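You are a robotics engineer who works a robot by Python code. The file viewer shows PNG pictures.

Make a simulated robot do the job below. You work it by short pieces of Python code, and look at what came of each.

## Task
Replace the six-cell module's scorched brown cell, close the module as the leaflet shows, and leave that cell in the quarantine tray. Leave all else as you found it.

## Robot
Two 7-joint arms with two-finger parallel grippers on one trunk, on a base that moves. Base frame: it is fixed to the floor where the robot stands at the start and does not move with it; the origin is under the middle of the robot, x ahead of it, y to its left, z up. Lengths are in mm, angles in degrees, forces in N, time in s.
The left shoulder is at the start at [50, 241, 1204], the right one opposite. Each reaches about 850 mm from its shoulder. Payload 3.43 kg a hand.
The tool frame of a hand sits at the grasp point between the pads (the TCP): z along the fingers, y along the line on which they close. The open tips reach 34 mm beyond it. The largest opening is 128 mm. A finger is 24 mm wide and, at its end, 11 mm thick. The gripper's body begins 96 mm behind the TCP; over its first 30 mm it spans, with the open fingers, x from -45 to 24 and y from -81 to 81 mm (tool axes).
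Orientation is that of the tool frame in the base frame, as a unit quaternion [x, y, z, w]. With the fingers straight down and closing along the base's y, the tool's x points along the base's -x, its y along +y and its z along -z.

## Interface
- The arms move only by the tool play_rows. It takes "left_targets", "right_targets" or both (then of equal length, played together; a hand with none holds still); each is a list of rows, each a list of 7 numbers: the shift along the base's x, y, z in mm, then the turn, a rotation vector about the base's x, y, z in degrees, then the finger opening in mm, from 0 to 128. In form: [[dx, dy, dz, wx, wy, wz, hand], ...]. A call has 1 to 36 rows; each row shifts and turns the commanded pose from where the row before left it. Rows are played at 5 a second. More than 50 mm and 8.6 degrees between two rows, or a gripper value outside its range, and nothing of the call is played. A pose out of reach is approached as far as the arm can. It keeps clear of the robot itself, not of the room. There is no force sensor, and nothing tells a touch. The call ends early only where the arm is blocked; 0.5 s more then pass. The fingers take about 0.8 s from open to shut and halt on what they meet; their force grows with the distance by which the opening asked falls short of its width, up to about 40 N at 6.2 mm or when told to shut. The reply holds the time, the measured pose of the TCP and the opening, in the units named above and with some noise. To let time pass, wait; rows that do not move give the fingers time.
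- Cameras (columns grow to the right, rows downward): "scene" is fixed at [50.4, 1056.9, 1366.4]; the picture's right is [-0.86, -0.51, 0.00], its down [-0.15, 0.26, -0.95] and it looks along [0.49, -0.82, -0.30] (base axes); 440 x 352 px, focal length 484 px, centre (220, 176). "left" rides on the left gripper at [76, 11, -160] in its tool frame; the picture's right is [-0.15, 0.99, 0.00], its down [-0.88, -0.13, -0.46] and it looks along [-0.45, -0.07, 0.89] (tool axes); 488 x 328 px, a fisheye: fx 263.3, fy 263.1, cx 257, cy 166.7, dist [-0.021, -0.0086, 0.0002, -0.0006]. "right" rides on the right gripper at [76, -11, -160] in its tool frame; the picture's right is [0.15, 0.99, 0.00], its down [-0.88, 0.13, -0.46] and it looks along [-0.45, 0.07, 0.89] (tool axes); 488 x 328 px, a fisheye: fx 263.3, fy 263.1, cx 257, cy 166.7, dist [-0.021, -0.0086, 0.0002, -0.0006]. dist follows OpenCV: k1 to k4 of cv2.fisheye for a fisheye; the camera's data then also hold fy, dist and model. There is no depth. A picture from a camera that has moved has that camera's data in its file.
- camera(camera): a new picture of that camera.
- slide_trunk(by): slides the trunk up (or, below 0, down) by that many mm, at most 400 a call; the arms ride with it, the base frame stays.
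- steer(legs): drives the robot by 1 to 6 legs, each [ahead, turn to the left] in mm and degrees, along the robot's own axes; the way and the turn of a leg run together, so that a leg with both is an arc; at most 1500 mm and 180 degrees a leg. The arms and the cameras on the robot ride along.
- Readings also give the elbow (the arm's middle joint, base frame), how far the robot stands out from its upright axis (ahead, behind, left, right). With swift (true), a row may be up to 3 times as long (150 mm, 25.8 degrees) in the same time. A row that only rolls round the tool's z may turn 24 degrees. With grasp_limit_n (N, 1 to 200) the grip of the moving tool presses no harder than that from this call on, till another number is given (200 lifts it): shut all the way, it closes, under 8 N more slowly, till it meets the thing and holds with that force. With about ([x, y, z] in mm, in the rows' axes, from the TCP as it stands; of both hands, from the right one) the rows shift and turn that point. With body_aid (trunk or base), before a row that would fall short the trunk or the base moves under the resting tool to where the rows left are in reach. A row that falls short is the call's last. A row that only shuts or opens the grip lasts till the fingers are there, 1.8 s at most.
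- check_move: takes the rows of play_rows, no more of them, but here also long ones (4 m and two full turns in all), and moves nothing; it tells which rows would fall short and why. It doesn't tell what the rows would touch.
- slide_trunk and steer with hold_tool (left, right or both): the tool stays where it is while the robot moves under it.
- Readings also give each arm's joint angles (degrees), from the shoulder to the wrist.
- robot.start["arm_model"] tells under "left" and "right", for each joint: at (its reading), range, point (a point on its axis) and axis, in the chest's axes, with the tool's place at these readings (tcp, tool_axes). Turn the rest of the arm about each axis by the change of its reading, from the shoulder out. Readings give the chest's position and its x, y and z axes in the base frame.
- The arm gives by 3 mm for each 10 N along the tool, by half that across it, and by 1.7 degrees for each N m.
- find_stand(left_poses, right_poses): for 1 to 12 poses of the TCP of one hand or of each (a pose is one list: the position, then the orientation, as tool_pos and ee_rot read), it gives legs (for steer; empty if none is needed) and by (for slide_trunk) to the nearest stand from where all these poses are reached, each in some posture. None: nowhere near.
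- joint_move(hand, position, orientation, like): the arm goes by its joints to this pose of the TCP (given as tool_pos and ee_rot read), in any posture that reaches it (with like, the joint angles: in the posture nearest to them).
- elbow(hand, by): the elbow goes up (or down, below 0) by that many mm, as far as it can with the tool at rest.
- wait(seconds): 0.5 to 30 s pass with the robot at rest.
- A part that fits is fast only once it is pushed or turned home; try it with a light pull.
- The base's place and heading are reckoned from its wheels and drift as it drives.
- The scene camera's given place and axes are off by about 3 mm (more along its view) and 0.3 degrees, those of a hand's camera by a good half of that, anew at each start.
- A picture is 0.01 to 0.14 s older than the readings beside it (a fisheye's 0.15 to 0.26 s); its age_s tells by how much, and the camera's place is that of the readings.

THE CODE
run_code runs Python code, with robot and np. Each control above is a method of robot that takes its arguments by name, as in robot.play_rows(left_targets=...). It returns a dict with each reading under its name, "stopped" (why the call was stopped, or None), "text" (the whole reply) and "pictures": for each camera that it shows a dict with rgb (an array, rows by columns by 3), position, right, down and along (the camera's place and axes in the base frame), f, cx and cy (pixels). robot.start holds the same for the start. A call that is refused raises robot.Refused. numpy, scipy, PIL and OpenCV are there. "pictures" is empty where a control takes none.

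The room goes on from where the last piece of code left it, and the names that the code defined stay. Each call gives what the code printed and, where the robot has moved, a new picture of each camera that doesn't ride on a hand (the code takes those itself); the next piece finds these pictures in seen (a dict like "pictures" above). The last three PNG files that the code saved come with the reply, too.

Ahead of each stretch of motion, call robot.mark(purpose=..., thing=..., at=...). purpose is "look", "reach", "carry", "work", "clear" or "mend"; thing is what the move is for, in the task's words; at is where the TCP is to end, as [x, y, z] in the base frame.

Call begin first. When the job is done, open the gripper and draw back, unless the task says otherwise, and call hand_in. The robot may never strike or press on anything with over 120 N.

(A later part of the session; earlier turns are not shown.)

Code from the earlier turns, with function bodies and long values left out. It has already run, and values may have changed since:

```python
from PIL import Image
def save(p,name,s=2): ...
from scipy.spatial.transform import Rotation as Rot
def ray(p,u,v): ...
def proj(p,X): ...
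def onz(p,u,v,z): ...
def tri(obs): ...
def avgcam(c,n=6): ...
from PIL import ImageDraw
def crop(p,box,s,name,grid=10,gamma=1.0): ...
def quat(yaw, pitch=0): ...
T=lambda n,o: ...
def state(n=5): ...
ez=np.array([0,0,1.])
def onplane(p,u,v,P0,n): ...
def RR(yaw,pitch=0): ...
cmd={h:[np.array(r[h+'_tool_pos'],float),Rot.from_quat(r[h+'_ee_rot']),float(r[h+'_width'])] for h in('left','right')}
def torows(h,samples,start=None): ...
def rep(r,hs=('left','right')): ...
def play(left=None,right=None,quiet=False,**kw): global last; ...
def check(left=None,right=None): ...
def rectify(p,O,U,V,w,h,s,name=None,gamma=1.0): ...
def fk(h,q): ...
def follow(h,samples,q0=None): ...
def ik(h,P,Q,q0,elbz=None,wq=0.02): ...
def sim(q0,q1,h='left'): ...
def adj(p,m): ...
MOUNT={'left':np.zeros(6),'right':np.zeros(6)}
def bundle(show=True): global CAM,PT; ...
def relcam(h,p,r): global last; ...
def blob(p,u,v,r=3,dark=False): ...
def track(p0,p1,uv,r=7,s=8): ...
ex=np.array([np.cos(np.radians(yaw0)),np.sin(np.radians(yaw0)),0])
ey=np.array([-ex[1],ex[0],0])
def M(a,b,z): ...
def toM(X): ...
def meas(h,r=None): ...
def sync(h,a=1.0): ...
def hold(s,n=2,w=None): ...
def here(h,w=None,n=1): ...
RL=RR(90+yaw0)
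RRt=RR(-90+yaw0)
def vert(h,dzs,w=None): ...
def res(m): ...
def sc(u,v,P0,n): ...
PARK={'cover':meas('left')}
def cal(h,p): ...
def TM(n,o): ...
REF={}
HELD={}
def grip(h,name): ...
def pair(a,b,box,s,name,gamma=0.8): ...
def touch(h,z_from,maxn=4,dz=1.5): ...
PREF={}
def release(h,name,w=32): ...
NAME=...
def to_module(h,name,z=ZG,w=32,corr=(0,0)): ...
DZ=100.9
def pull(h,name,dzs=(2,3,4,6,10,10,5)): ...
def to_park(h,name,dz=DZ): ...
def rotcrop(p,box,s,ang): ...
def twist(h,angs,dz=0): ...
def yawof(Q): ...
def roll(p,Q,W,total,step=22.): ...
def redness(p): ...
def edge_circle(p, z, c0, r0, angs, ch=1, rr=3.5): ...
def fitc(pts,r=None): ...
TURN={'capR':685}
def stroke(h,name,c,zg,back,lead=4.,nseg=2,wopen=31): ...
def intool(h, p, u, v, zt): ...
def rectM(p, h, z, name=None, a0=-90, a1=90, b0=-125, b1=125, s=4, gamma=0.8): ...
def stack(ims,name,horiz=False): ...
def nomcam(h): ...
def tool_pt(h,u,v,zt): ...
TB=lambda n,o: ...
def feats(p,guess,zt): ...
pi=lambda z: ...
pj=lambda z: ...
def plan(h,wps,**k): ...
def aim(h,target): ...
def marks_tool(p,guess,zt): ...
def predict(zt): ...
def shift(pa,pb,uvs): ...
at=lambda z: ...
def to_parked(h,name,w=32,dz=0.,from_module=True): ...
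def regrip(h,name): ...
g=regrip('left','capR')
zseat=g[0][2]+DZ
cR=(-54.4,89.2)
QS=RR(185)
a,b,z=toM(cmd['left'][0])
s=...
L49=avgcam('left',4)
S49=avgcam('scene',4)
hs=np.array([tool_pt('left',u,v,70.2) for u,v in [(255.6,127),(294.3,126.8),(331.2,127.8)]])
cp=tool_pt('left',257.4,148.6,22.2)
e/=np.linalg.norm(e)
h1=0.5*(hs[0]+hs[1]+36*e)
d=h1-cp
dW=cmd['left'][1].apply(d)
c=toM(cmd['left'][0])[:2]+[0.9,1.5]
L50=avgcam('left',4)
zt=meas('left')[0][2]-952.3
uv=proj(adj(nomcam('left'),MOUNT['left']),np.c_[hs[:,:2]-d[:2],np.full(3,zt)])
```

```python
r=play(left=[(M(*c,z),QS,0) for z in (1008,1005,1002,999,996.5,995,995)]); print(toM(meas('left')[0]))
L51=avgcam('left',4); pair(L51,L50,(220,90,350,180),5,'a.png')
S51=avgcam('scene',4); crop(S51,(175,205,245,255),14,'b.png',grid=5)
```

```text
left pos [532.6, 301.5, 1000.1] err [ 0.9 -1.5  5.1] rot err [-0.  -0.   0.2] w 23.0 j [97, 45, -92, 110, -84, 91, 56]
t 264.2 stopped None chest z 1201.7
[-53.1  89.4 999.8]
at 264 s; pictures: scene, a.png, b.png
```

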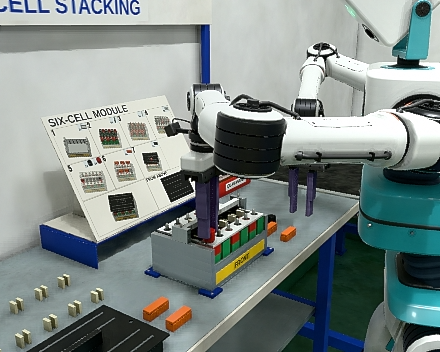

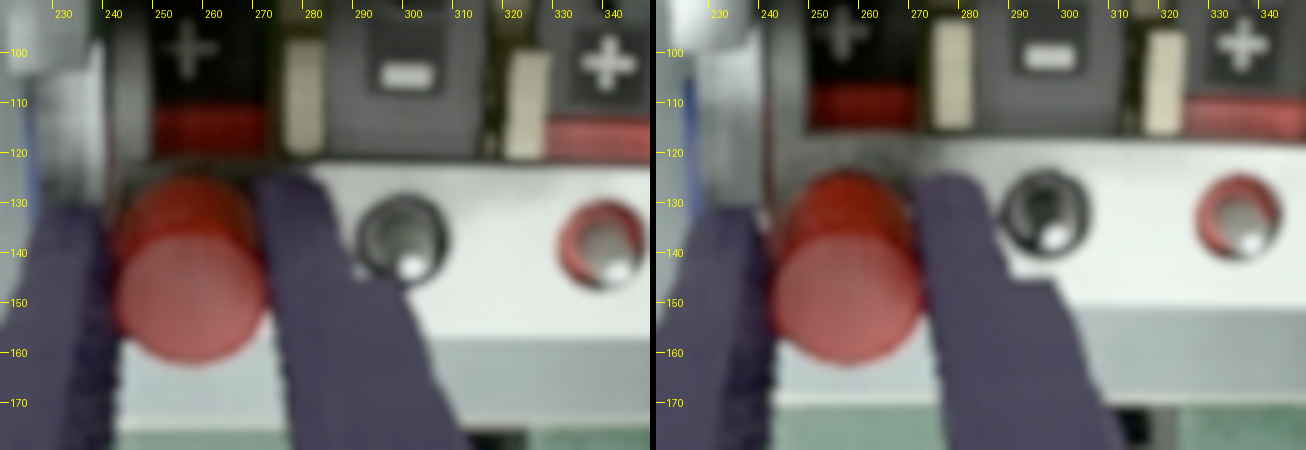

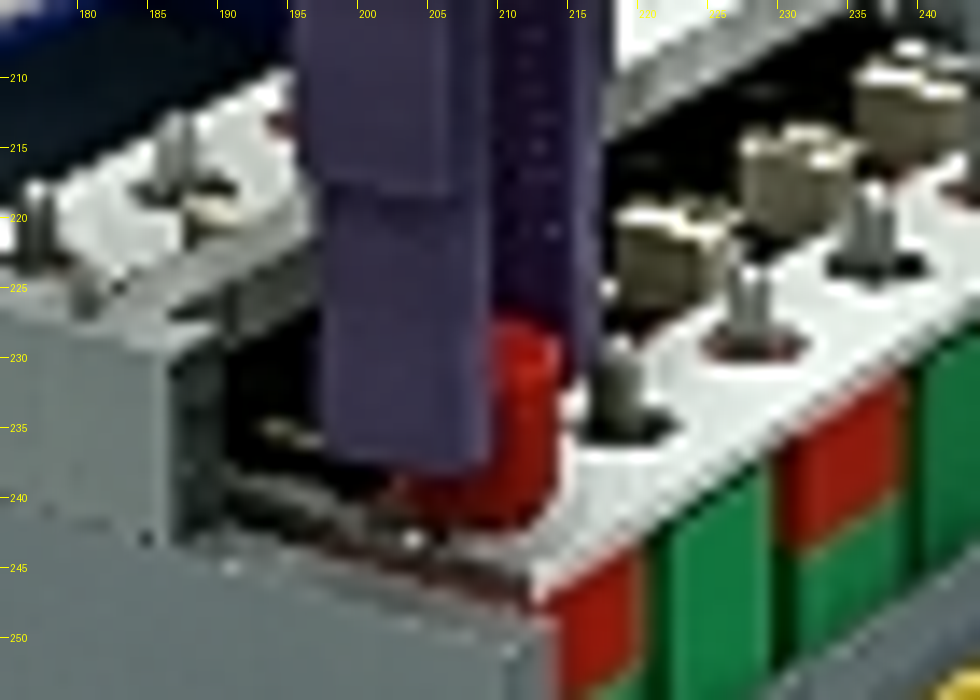

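```python
TURN['capR']=0
def yerr(h): return round(float((meas(h)[1]*cmd[h][1].inv()).as_rotvec(degrees=True)[2]),2)
p=M(*(c+[-0.3,0.2]),996.5)
s=[(p,QS,0)]+roll(p,QS,0,-218,23.5)
r=play(left=s); TURN['capR']+=218; print(toM(meas('left')[0]),yerr('left'))
z0=meas('left')[0][2]
p,Q,W=cmd['left']
r=play(left=[(np.array([p[0],p[1],z]),Q,0) for z in (z0,z0+2.5,z0+2.5,z0+2.5)]); print(toM(meas('left')[0]))
S52=avgcam('scene',4); crop(S52,(175,205,245,255),14,'b.png',grid=5)
```

```text
left pos [529.0, 302.1, 998.9] err [-2.4 -1.1  2.4] rot err [0.3 0.4 0.1] w 23.0 j [92, 45, -87, 111, -86, 94, -161]
t 267.0 stopped None chest z 1202.1
[-56.1  89.9 999.2] 0.18
left pos [529.1, 302.2, 998.9] err [-2.3 -1.  -2.8] rot err [0.3 0.5 0. ] w 23.0 j [92, 45, -87, 111, -86, 95, -161]
t 267.8 stopped None chest z 1201.5
[-55.9  90.  999. ]
at 268 s; pictures: scene, b.png
```

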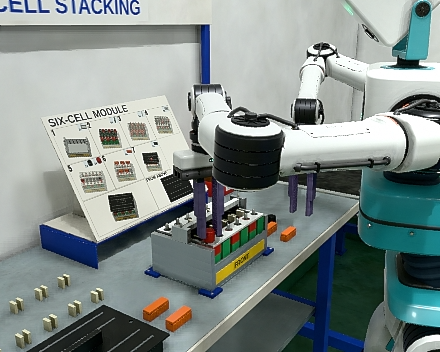

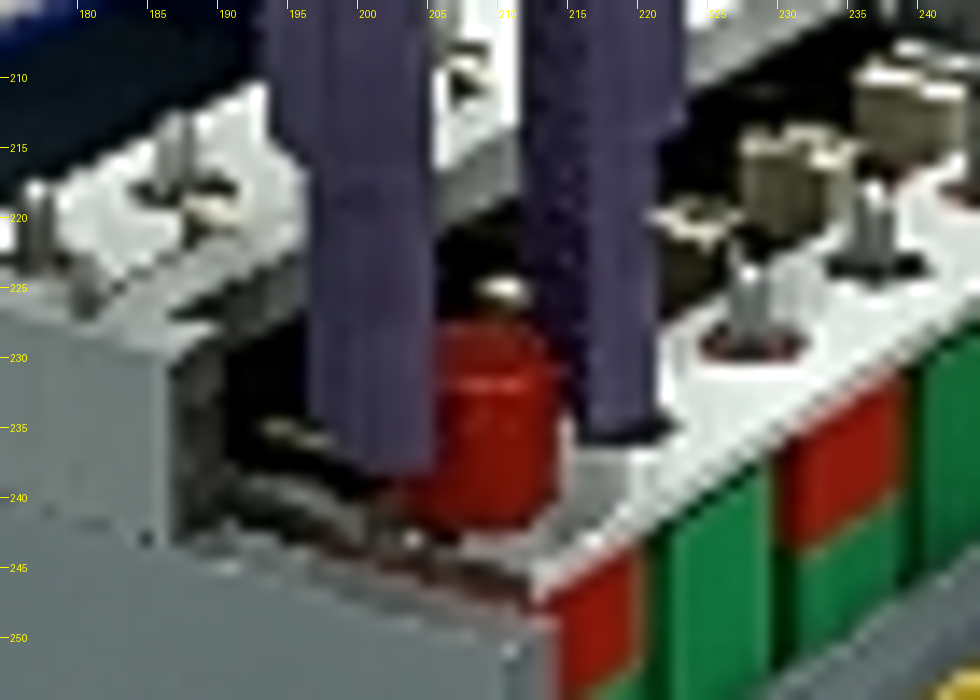

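```python
def stroke_in(h,name,c,zg,back,turn,lead=2.,wopen=31):
    p,Q,W=cmd[h]; pm=meas(h)[0]; p1=np.array([p[0],p[1],pm[2]]); p2=M(*c,zg)
    s=[(p1,Q,0),(p1,Q,wopen),(p1,Q,wopen),(p2,Q,wopen)]+roll(p2,Q,wopen,back,23.5)
    r=play(**{h:s},quiet=True); assert not r['stopped']; e0=yerr(h); m0=toM(meas(h)[0])
    r=play(**{h:here(h,0,2)},quiet=True); z0=meas(h)[0][2]; REF['g']=avgcam(h,2)
    print(' open',m0,e0,'grip',toM(meas(h)[0]),r[h+'_width'],r[h+'_joint angles'][6])
    p,Q,W=cmd[h]; p=p-ez*lead
    r=play(**{h:[(p,Q,0)]+roll(p,Q,0,-turn,23.5)},quiet=True); TURN[name]+=turn
    print(' ',TURN[name],toM(meas(h)[0]),'dz',round(meas(h)[0][2]-z0,1),'yaw err',yerr(h),r[h+'_width'],r[h+'_joint angles'][6],r['stopped'])
cR=(-55.3,90.4)
stroke_in('left','capR',cR,997.5,320,320)
stroke_in('left','capR',cR,996.5,320,320)
S53=avgcam('scene',4); crop(S53,(175,205,245,255),14,'b.png',grid=5)
```

```text
open [-55.7  89.2 997.6] 0.22 grip [-55.4  89.3 997.5] 22.7 158.5
  538 [-54.1  89.2 997.2] dz -0.4 yaw err 0.0 22.5 -161.1 None
 open [-55.4  89.4 997.6] 0.25 grip [-55.   89.5 997.9] 22.8 158.8
  858 [-55.8  89.5 996.1] dz -1.8 yaw err -0.05 22.8 -161.4 None
at 286 s; pictures: scene, b.png
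```

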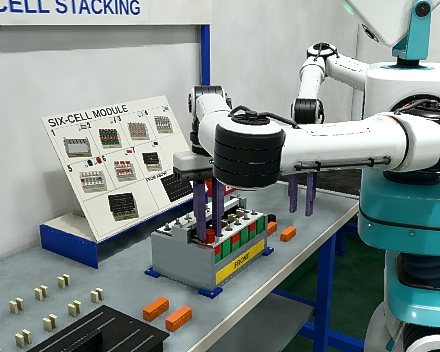

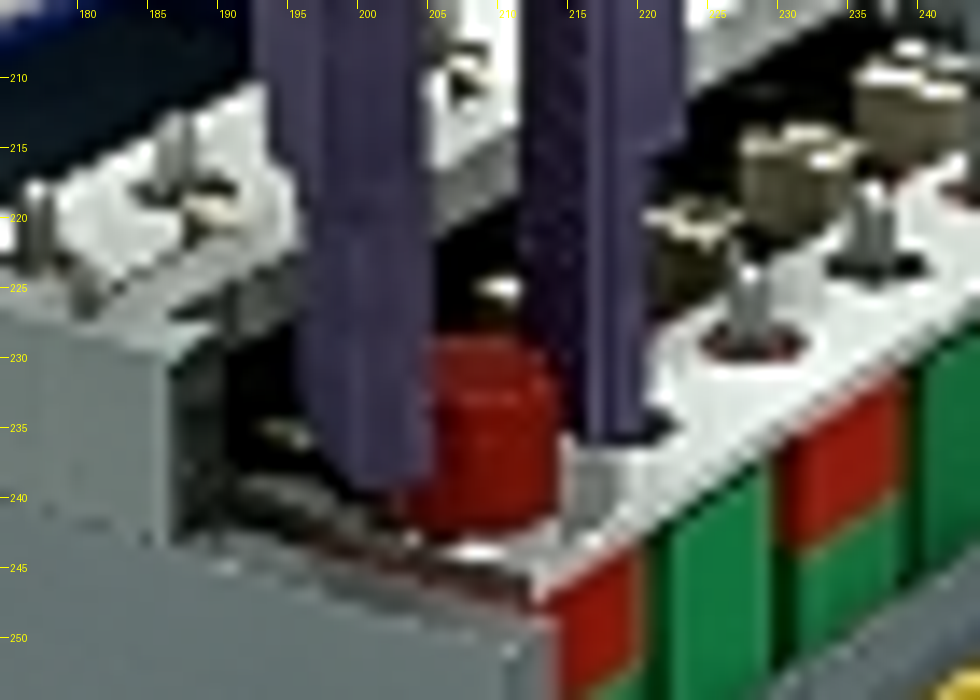

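```python
import inspect
print(cmd, TURN, cR)
print(meas('left'), meas('right'))
```

```text
{'left': [array([529.88362083, 302.81969387, 994.5       ]), Rotation.from_matrix(array([[-0.83867057,  0.54463904,  0.        ],
                            [ 0.54463904,  0.83867057,  0.        ],
                            [ 0.        ,  0.        , -1.        ]])), 0], 'right': [array([479.72430261, -65.77055668, 930.        ]), Rotation.from_matrix(array([[ 0.05529872,  0.99846986,  0.        ],
                            [ 0.99846986, -0.05529872,  0.        ],
                            [ 0.        ,  0.        , -1.        ]])), 34.0]} {'capR': 858, 'capK': 1095.0} (-55.3, 90.4)
(array([529.31678639, 301.90968316, 996.05647488]), Rotation.from_matrix(array([[-0.83818281,  0.54538937, -0.00008858],
                            [ 0.54538545,  0.83817738,  0.00365958],
                            [ 0.00207014,  0.00301909, -0.9999933 ]]))) (array([477.09292256, -66.35794344, 929.19478367]), Rotation.from_matrix(array([[ 0.05113889,  0.99868178, -0.00441816],
                            [ 0.99869087, -0.05114354, -0.00094542],
                            [-0.00117014, -0.00436403, -0.99998979]])))
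at 286 s; pictures: none, as the robot has not moved
```

```python
robot.mark(purpose='work',thing='red terminal cap',at=M(*cR,994).round().tolist())
stroke_in('left','capR',cR,995.6,back=310,turn=180)
p=avgcam('left',3); save(p,'l.png') if False else crop(p,(157,60,357,230),4,'l.png')
```

```text
open [-55.   89.3 996.9] 0.18 grip [-55.   89.4 996.8] 22.8 148.5
  1038 [-54.2  88.6 995.6] dz -1.2 yaw err 0.26 22.8 -31.6 None
at 294 s; pictures: scene, l.png
```

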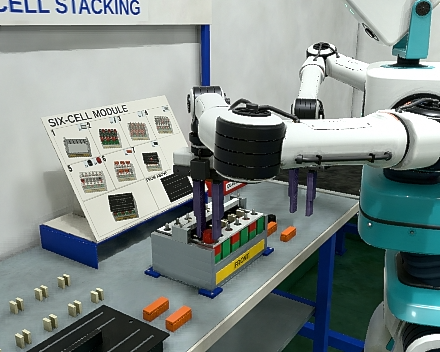

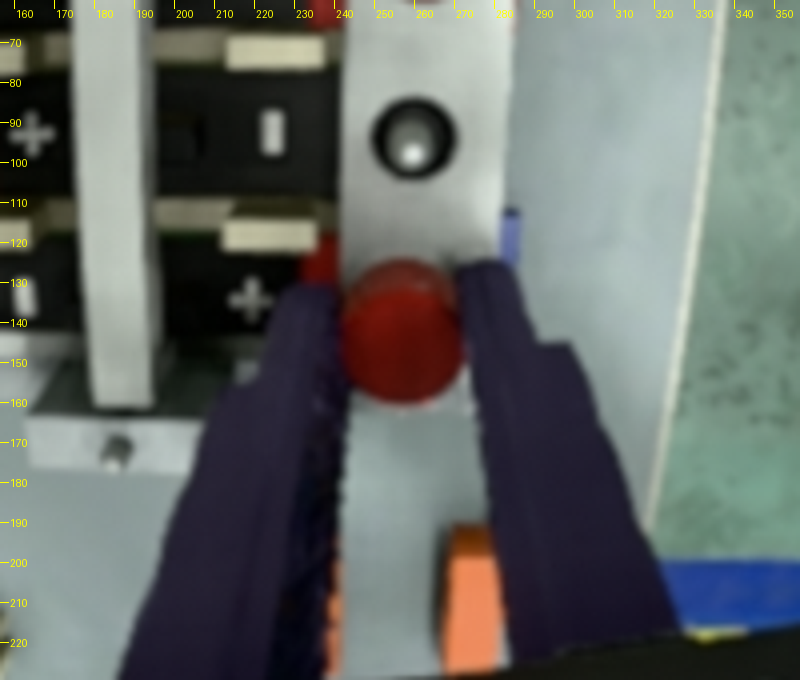

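```python
def tighten(h,name,nmax,step=15,thr=0.62):
    for i in range(nmax):
        p,Q,W=cmd[h]; Q2=Rot.from_euler('z',-step,degrees=True)*Q
        r=play(**{h:[(p,Q2,0)]},quiet=True); TURN[name]+=step
        e=np.mean([yerr(h)]); print(TURN[name],e,toM(meas(h)[0]),r[h+'_width'],r[h+'_joint angles'][6],r['stopped'])
        if e>thr or r['stopped']: break
tighten('left','capR',6)
```

```text
1053 0.33 [-54.5  88.6 995.5] 22.8 -46.5 None
1068 0.11 [-54.8  88.3 995.4] 22.8 -61.4 None
1083 0.39 [-54.9  88.7 995.4] 22.8 -76.1 None
1098 0.89 [-54.6  89.7 995. ] 22.8 -90.6 None
at 296 s; pictures: scene
```

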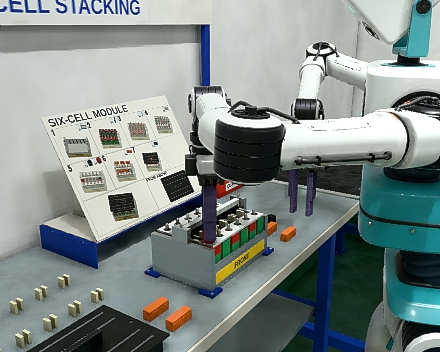

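```python
a=avgcam('left',3)
tighten('left','capR',1,step=10)
b=avgcam('left',3)
print([yerr('left')])
pair(a,b,(197,90,317,200),5,'l.png')
```

```text
1108 0.6 [-54.   89.9 994.5] 22.7 -100.9 None
[0.6]
at 297 s; pictures: scene, l.png
```

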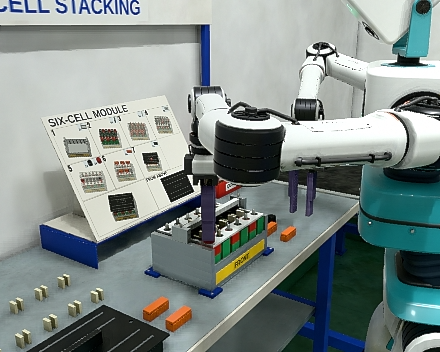

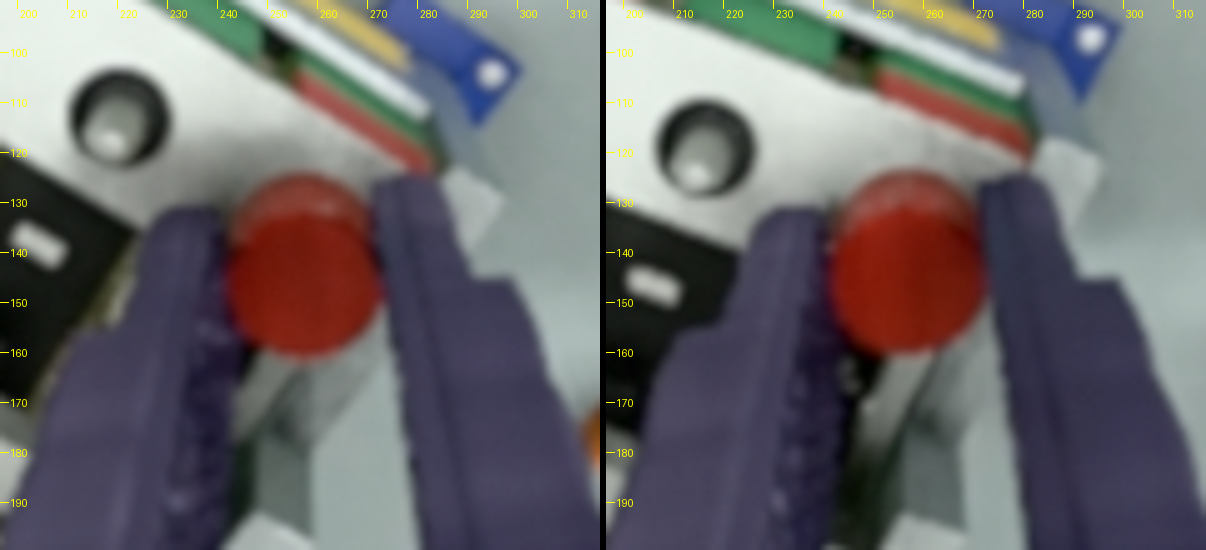

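```python
def yawof(Q):
    for y in np.arange(-180,180,0.5):
        if (Q*RR(y).inv()).magnitude()<np.radians(.6): return y
print(yawof(RL),yawof(RRt),yawof(cmd['left'][1]), {k:toM(v[0]) for k,v in PARK.items()})
h='left'
p,Q,W=cmd[h]; pm=meas(h)[0]
a,b,z=toM(PARK['FL'][0])
goal=M(a,b+8,z+45)
robot.mark(purpose='clear',thing='red terminal cap',at=goal.round().tolist())
s=[(p,Q,32),(p,Q,32)]
s+=plan(h,[(p+ez*32,None,32),(M(-70,165,1028),RL),(M(a,b+4,975),),(goal,)],step=36,rstep=8,start=(p,Q,32))
print(len(s)); print(check(left=s))
```

```text
86.5 -93.5 26.5 {'cover': array([-36. , 411.2, 915.1]), 'FR': array([ -84.9, -215.4,  892.2]), 'BM': array([ -29.6, -215. ,  893.3]), 'BR': array([  25.3, -214.8,  892.8]), 'FL': array([-85.2, 230.4, 890.8]), 'BL': array([-30.4, 231.1, 891.6]), 'capR': array([ 24.2, 229.3, 892.3]), 'capK': array([ -85. , -280.4,  893.4])}
15
every row is in reach
None
at 297 s; pictures: scene
```

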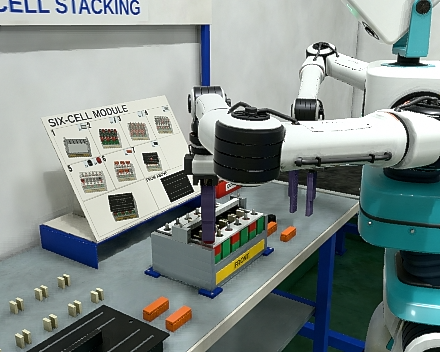

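```python
r=play(left=s)
print([toM(x[0]).tolist() for x in s])
pk=to_parked('right','capK',w=34,dz=0.,from_module=False)
pair(PREF['capK'],pk,(187,80,327,210),4,'r.png')
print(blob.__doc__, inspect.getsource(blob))
```

```text
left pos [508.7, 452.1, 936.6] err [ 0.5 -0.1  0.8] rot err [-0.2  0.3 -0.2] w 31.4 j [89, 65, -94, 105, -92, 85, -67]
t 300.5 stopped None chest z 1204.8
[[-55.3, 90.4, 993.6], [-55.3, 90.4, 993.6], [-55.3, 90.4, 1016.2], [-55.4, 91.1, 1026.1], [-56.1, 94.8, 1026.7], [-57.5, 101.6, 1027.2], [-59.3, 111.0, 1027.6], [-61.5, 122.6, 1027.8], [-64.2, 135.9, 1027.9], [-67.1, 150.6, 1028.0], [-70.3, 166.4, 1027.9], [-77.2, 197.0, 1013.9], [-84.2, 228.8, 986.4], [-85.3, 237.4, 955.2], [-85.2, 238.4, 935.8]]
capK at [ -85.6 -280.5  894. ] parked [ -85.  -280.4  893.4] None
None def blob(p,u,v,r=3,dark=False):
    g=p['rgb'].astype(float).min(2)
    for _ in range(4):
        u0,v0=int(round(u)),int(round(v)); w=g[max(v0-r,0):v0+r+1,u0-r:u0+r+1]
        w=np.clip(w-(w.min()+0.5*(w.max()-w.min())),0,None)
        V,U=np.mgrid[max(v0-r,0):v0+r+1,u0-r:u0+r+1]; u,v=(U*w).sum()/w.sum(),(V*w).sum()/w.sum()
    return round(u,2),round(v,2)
at 303 s; pictures: scene, r.png
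```

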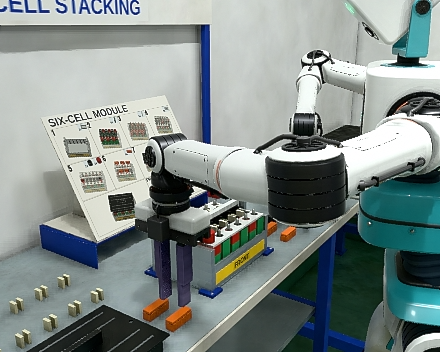

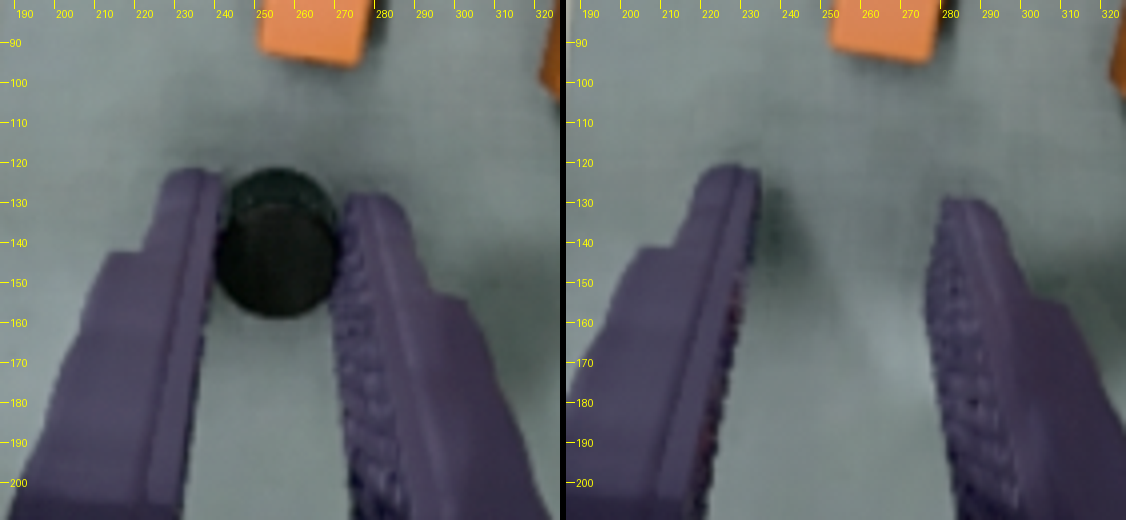

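```python
crop(pk,(0,0,488,328),2,'r.png',grid=40,gamma=.8)
sc=avgcam('scene',6); crop(sc,(180,170,380,330),5,'s.png',grid=20)
crop(PREF['capK'],(0,0,488,328),2,'r0.png',grid=40,gamma=.8)
```

```text
at 303 s; pictures: r.png, s.png, r0.png
```

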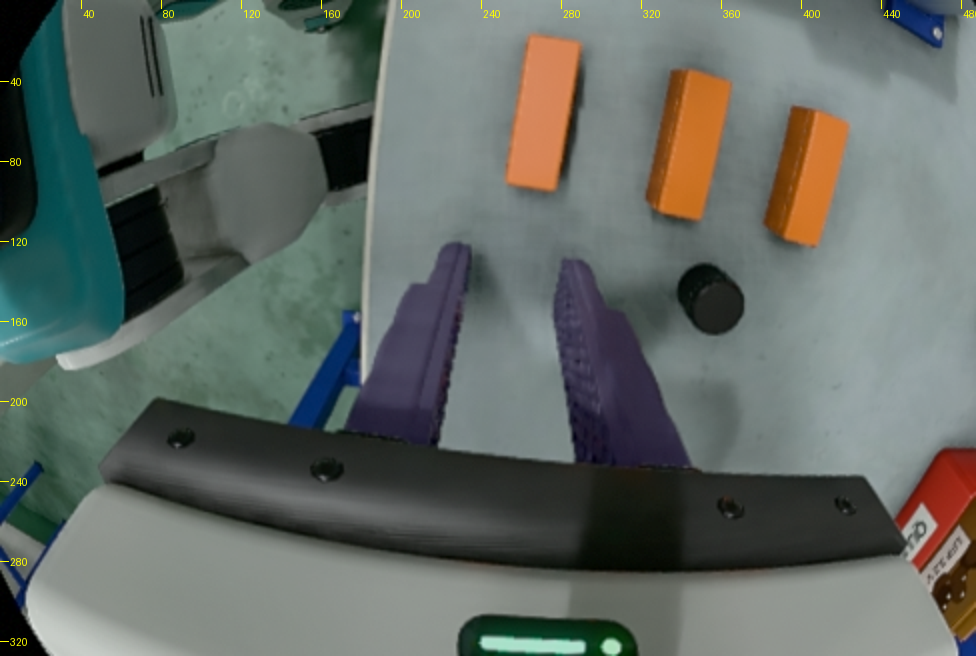

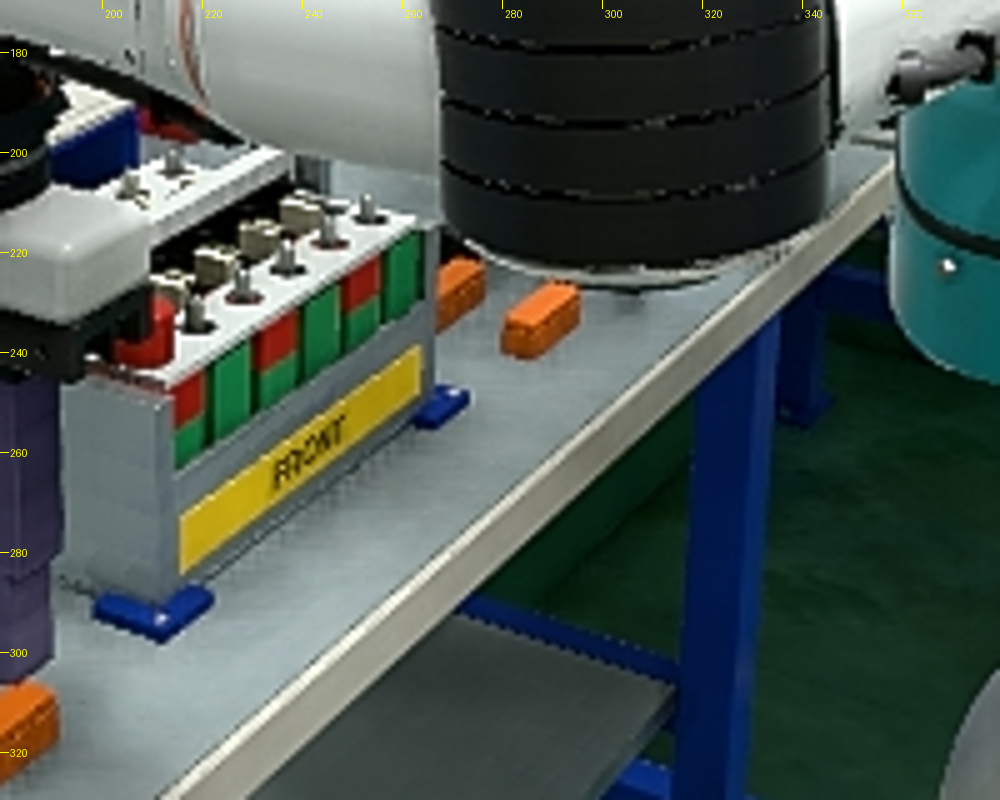

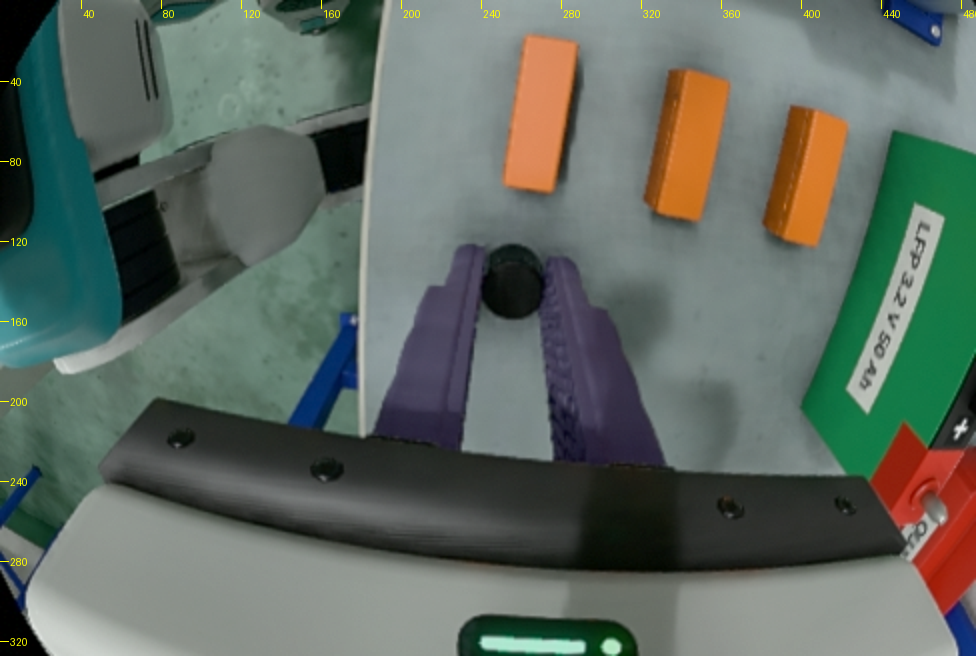

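```python
pk=avgcam('right',12)
crop(pk,(325,120,385,180),14,'r.png',grid=5,gamma=.45)
crop(PREF['capK'],(225,110,285,170),14,'r0.png',grid=5,gamma=.45)
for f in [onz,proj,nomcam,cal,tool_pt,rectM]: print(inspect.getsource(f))
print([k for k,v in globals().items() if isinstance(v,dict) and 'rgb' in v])
```

```text
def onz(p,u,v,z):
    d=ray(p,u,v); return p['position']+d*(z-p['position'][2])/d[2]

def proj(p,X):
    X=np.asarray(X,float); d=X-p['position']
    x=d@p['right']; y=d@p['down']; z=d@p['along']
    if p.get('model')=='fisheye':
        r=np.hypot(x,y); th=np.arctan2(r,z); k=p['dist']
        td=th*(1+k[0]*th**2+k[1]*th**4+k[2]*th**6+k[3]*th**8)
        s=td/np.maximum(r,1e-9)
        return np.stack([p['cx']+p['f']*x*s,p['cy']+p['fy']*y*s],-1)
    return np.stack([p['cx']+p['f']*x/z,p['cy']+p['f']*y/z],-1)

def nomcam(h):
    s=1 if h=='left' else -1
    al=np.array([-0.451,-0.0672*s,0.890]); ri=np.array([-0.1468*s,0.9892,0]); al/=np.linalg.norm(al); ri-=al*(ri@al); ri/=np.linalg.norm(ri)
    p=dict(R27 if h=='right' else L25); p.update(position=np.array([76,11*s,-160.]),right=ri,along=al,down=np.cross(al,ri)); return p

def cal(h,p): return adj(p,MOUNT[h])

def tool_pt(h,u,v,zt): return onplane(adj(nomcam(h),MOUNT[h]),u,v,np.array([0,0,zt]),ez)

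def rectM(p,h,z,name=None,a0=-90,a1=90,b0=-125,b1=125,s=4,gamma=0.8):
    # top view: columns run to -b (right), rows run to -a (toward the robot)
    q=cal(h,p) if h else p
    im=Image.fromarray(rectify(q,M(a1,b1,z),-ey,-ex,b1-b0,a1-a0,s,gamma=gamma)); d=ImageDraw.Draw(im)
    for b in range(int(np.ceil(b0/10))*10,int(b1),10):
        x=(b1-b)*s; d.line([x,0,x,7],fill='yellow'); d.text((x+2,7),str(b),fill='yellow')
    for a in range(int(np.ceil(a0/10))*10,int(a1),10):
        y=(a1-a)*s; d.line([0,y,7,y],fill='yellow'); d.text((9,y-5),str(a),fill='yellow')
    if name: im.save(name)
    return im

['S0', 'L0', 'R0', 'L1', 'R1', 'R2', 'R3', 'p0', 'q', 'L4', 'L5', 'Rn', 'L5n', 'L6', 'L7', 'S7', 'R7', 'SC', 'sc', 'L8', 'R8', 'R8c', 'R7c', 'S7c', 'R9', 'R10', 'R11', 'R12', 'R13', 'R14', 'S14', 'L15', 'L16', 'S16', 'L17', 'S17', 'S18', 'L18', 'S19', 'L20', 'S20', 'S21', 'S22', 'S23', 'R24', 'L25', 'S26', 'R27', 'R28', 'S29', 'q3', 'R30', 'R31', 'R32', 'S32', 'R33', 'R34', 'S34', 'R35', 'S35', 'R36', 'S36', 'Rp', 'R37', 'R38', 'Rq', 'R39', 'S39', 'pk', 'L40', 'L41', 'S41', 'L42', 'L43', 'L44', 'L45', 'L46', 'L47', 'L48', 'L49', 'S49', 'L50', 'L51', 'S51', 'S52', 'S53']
at 303 s; pictures: r.png, r0.png
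```

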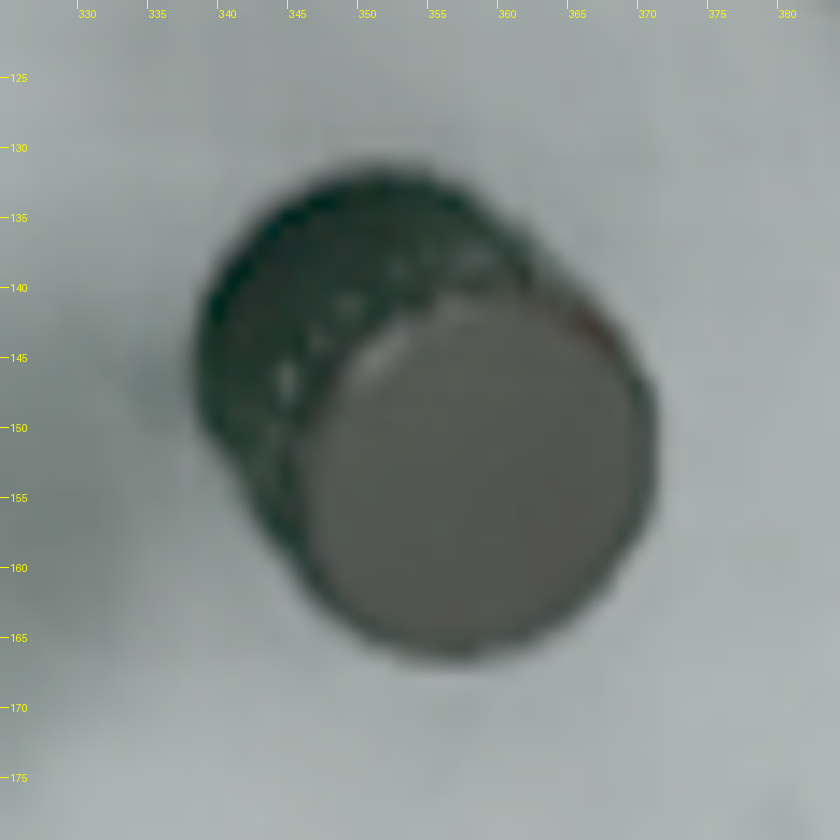

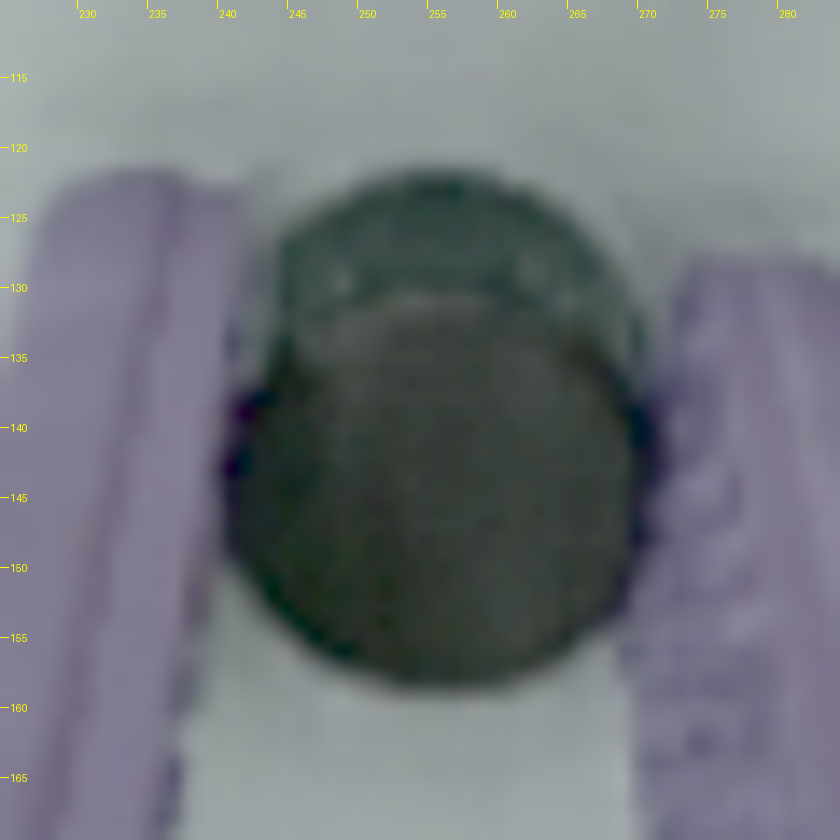

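```python
zt=872.4
X0=onz(cal('right',PREF['capK']),255.7,144.4,zt); X1=onz(cal('right',pk),358.4,153.6,zt)
print(toM(X0),toM(X1),toM(onz(cal('right',pk),351.5,144.9,851.5)), toM(onz(cal('right',PREF['capK']),256.2,135,851.5)))
names=['S23','S26','S29','S32','S34','S35','S36','S39','S41','S49','S51','S53']
ims=[]
for n in names:
    im=crop(globals()[n],(245,180,345,260),3,'_t.jpg',grid=0); ImageDraw.Draw(im).text((5,5),n,fill='yellow'); ims.append(im)
W=Image.new('RGB',(1200,720))
for i,im in enumerate(ims): W.paste(im,((i%4)*300,(i//4)*240))
W.save('s.png')
```

```text
[ -85.7 -277.9  872.4] [  -5.2 -273.6  872.4] [  -3.8 -274.7  851.5] [ -85.2 -278.2  851.5]
at 303 s; pictures: s.png
```

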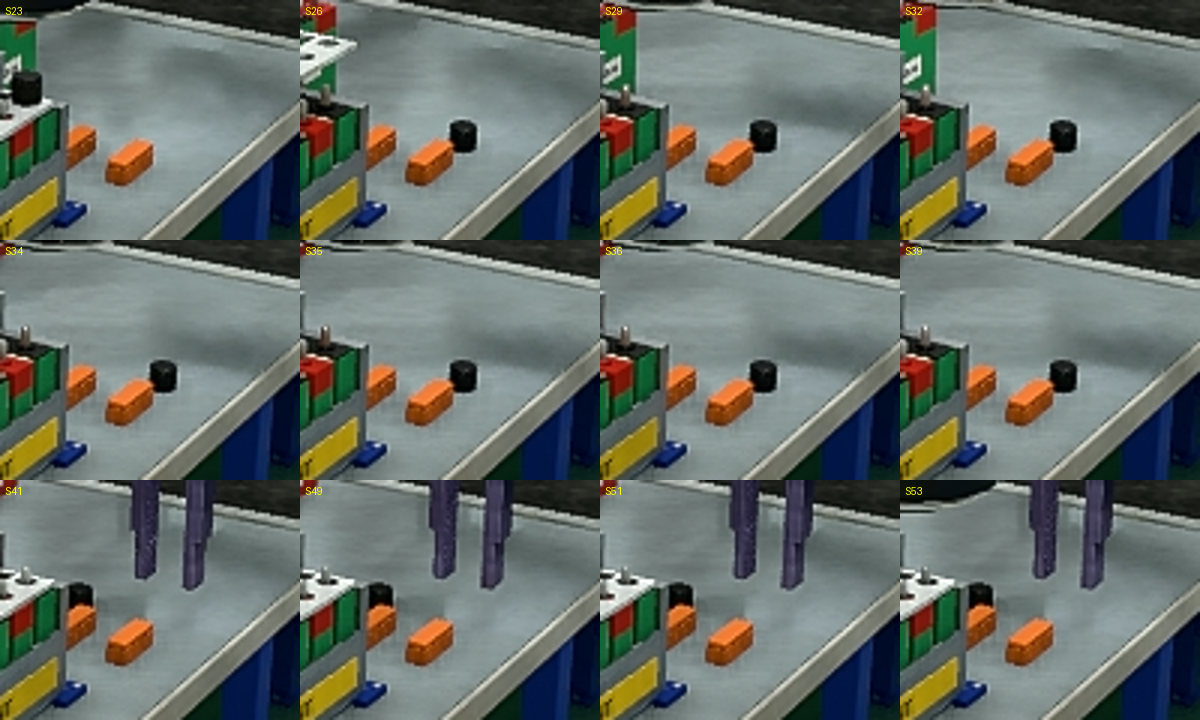

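```python
h='right'
tgt=(-4.3,-276.3)
robot.mark(purpose='mend',thing='black terminal cap',at=M(*tgt,893).round().tolist())
p,Q,W=cmd[h]; a0,b0,z0=toM(p)
s=plan(h,[(M(a0+2,b0,912),None,36),(M(a0+25,b0+1,921),),(M(tgt[0]-12,tgt[1],921),),(M(*tgt,914),)],step=26,rstep=8)
print([toM(x[0]).tolist() for x in s])
r=play(right=hold(s,2))
pk2=avgcam('right',6); print(toM(meas(h)[0]))
crop(pk2,(215,90,295,170),10,'r.png',grid=5,gamma=.5)
```

```text
[[-83.0, -280.7, 908.2], [-64.7, -280.0, 920.4], [-39.4, -278.2, 921.0], [-15.0, -276.2, 920.9], [-4.3, -276.3, 914.0]]
right pos [560.0, -65.3, 914.5] err [-0.5  0.8  0.5] rot err [-0.1  0.2  0.3] w 35.4 j [106, 45, -119, 124, -90, 69, 3]
t 304.0 stopped None chest z 1202.9
[  -5.1 -275.5  914.1]
at 304 s; pictures: scene, r.png
```

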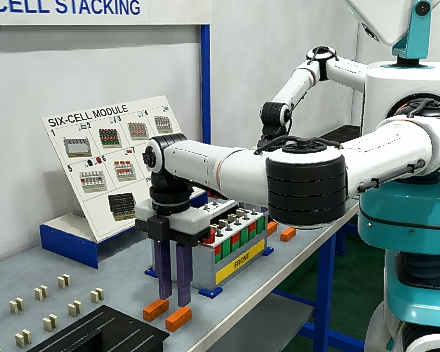

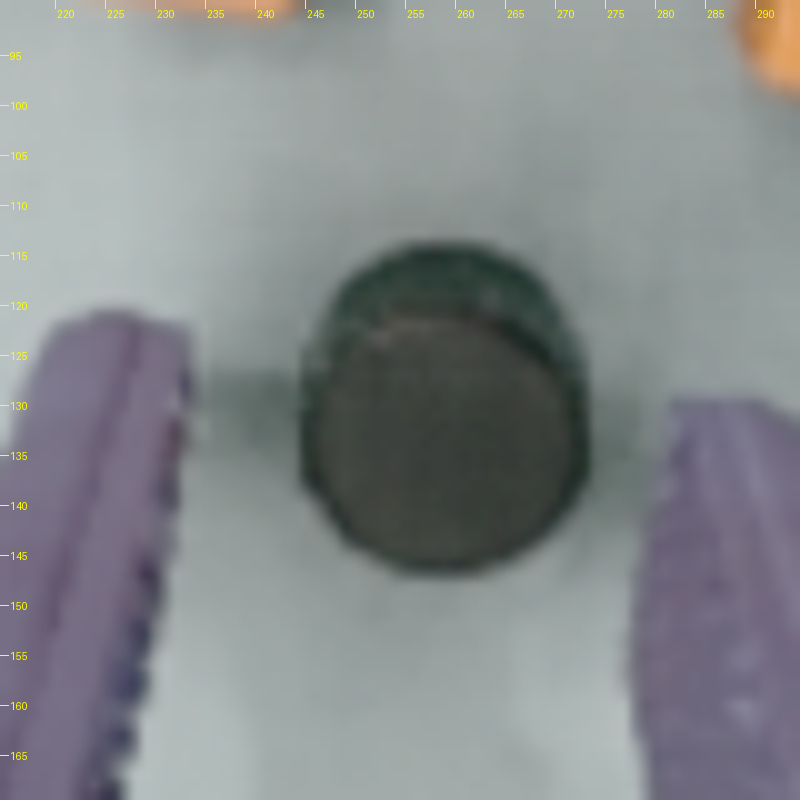

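```python
h='right'
pm,Qm=meas(h)
t1=tool_pt(h,258.9,133.8,pm[2]-872.4); t0=tool_pt(h,255.6,144.4,893.4-872.4)
d=t1-t0; d[2]=0; dw=Qm.apply(d); print(t1,t0,dw, toM(pm+dw))
P=pm+dw; c=toM(P)[:2]
P1=0.5*(M(*c,0)+ (cmd[h][0]+dw)); P1[2]=893.4
robot.mark(purpose='reach',thing='black terminal cap',at=P1.round().tolist())
r=play(right=[(P1+ez*d_,RRt,36) for d_ in (14,8,3,0,0,0)])
pk3=avgcam('right',6); print(toM(meas(h)[0]))
pair(PREF['capK'],pk3,(225,110,285,170),9,'r.png',gamma=.5)
```

```text
[ 2.83288842  1.7640371  41.71934501] [ 1.66461769 -0.70663409 21.        ] [ 2.52619308  1.04272755 -0.01184821] [  -2.7 -274.4  914.1]
right pos [561.3, -64.6, 892.9] err [-1.3  0.1 -0.5] rot err [-0.1  0.2  0.3] w 35.4 j [103, 44, -120, 123, -93, 67, 4]
t 305.3 stopped None chest z 1202.9
[  -3.8 -274.4  892.8]
at 305 s; pictures: scene, r.png
```

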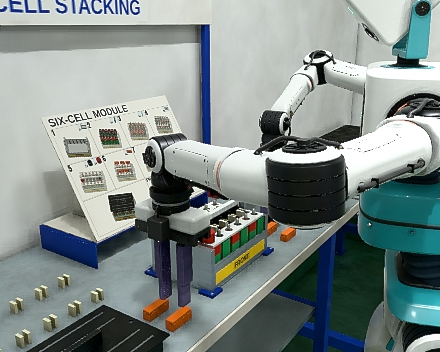

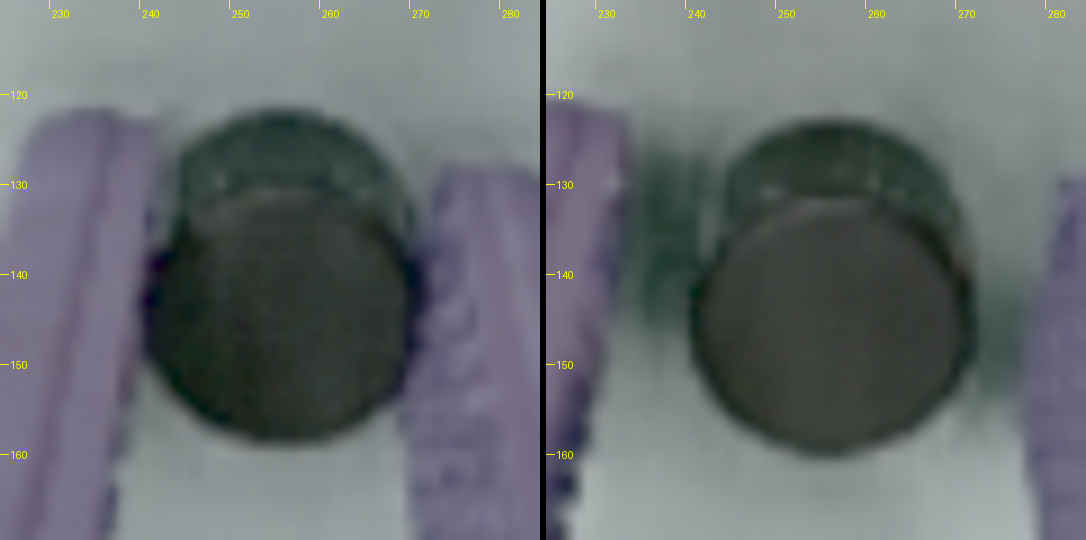

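```python
h='right'
p,Q,W=cmd[h]; p=p-ey*0.7
r=play(right=[(p,Q,0)]*3,quiet=True); gK=meas(h); HELD['capK']=avgcam(h,4); print(r['right_width'],toM(gK[0]))
pair(PREF['capK'],HELD['capK'],(225,110,285,170),9,'r.png',gamma=.5)
cK=(-53.9,-90.3); zseat=gK[0][2]+100.9; print(zseat)
a0,b0,z0=toM(cmd[h][0])
s=plan(h,[(M(a0,b0,z0+25),None,0),(M(a0-10,b0+20,985),),(M(-38,-170,1030),RR(-30)),(M(cK[0],cK[1]-10,1030),RR(-8)),(M(*cK,zseat+22),)],step=34,rstep=8)
print([toM(x[0]).tolist() for x in s]); check(right=s)
```

```text
22.4 [  -4.7 -275.2  892.3]
993.2040695527427
[[-2.3, -275.5, 910.5], [-4.7, -271.1, 947.0], [-10.8, -258.9, 979.8], [-14.9, -248.7, 992.4], [-18.3, -239.5, 1002.0], [-21.3, -230.5, 1010.2], [-24.1, -221.3, 1017.0], [-26.9, -211.4, 1022.4], [-29.9, -200.5, 1026.4], [-33.2, -188.0, 1028.9], [-37.1, -173.5, 1030.0], [-42.7, -153.2, 1030.0], [-49.8, -125.2, 1030.0], [-53.9, -99.8, 1029.9], [-53.9, -90.3, 1015.2]]
every row is in reach
at 307 s; pictures: scene, r.png
```

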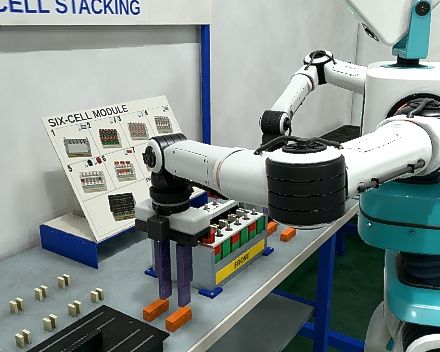

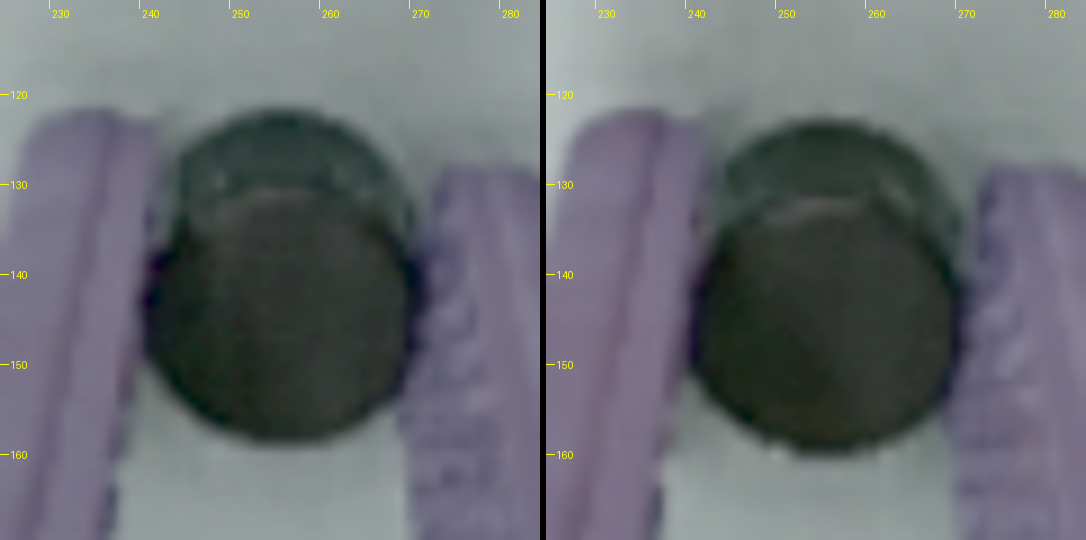

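```python
robot.mark(purpose='carry',thing='black terminal cap',at=M(*cK,zseat+4).round().tolist())
r=play(right=hold(s,2))
print(toM(meas(h)[0]))
R54=avgcam('right',8); crop(R54,(196,70,316,190),7,'r.png',gamma=.6)
S54=avgcam('scene',6); crop(S54,(215,165,295,235),10,'s.png')
```

```text
right pos [518.8, 123.0, 1014.8] err [-2.5  0.7 -0.4] rot err [-0.2 -0.1 -0. ] w 22.4 j [107, 11, -99, 103, -75, 82, -69]
t 310.1 stopped None chest z 1202.6
[ -56.2  -88.9 1014.9]
at 310 s; pictures: scene, r.png, s.png
```

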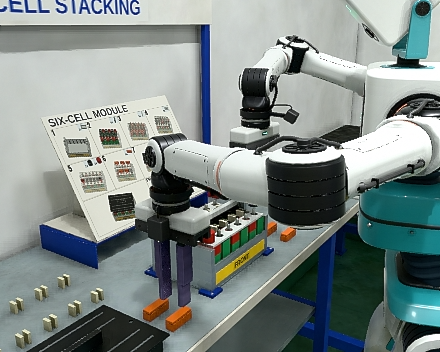

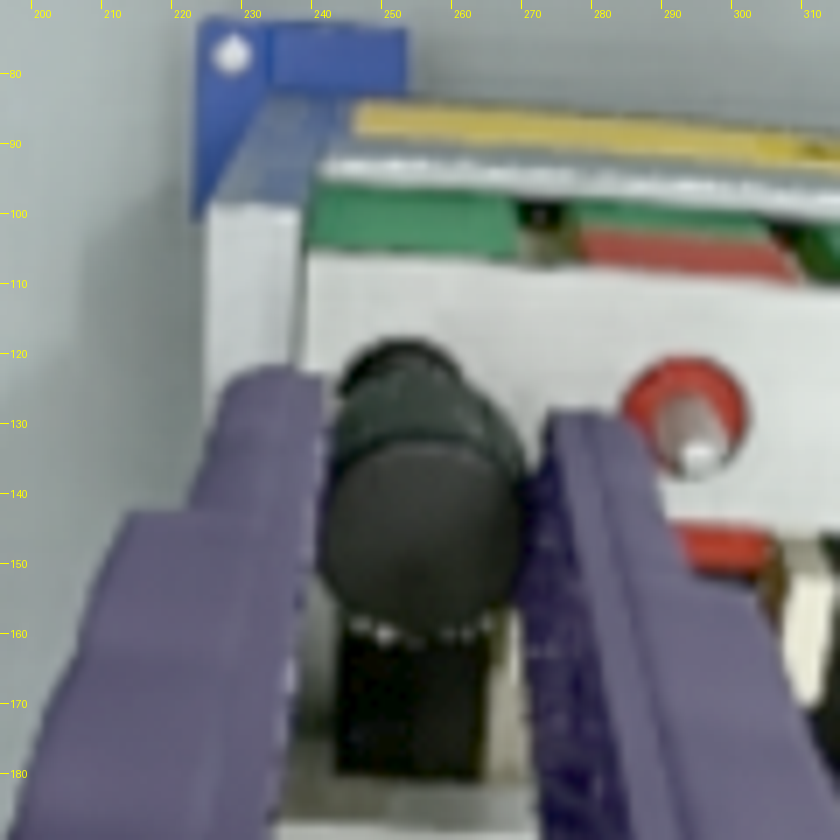

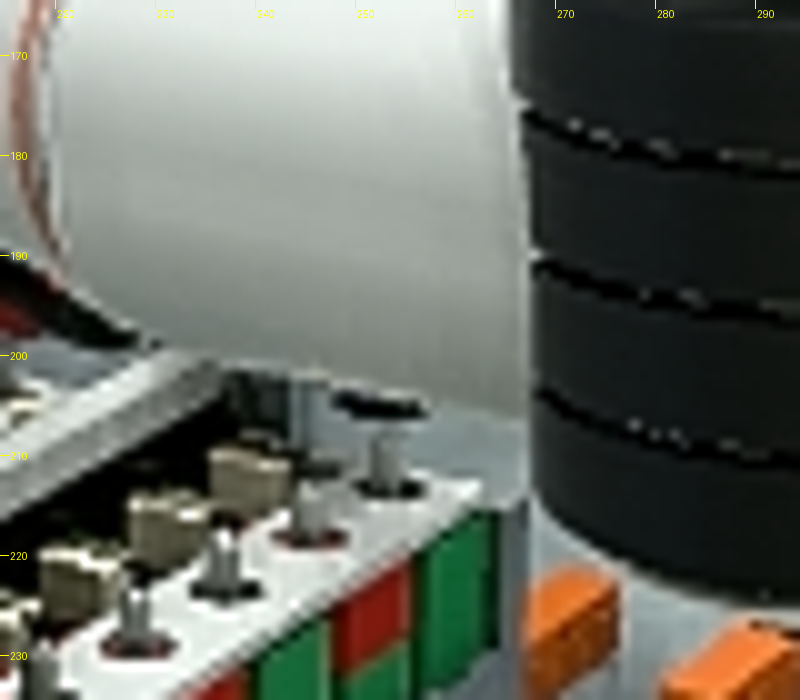

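```python
pm,Qm=meas(h)
tc=tool_pt(h,255.6,145.6,gK[0][2]-872.4)
tn=tool_pt(h,293.4,128.9,pm[2]-952.3); tk=tool_pt(h,253.0,126.9,pm[2]-952.3); tt=tool_pt(h,294.7,134.3,pm[2]-965.5)
for t in (tc,tn,tk,tt): print(t.round(2), toM(pm+Qm.apply(t)))
```

```text
[ 1.16 -0.63 19.9 ] [-57.4 -89.5 994.9]
[ 4.66 32.9  62.55] [-58.  -56.  952.2]
[ 1.04 -3.08 62.55] [-57.4 -92.1 952.3]
[ 4.27 32.36 49.35] [-57.7 -56.5 965.4]
at 310 s; pictures: none, as the robot has not moved
```

```python
Q=cmd[h][1]; c=(-54.2,-91.9)
r=play(right=[(M(*c,zseat+d),Q,0) for d in (20,17.5,15,15,15)])
pm,Qm=meas(h); print(toM(pm))
R55=avgcam('right',8); crop(R55,(226,100,316,170),10,'r.png',gamma=.6,grid=5)
```

```text
right pos [519.8, 120.3, 1008.4] err [-1.1 -0.4  0.2] rot err [-0.2 -0.1 -0. ] w 22.4 j [107, 12, -99, 104, -76, 81, -68]
t 311.1 stopped None chest z 1202.6
[ -55.7  -91.7 1008.1]
at 311 s; pictures: scene, r.png
```

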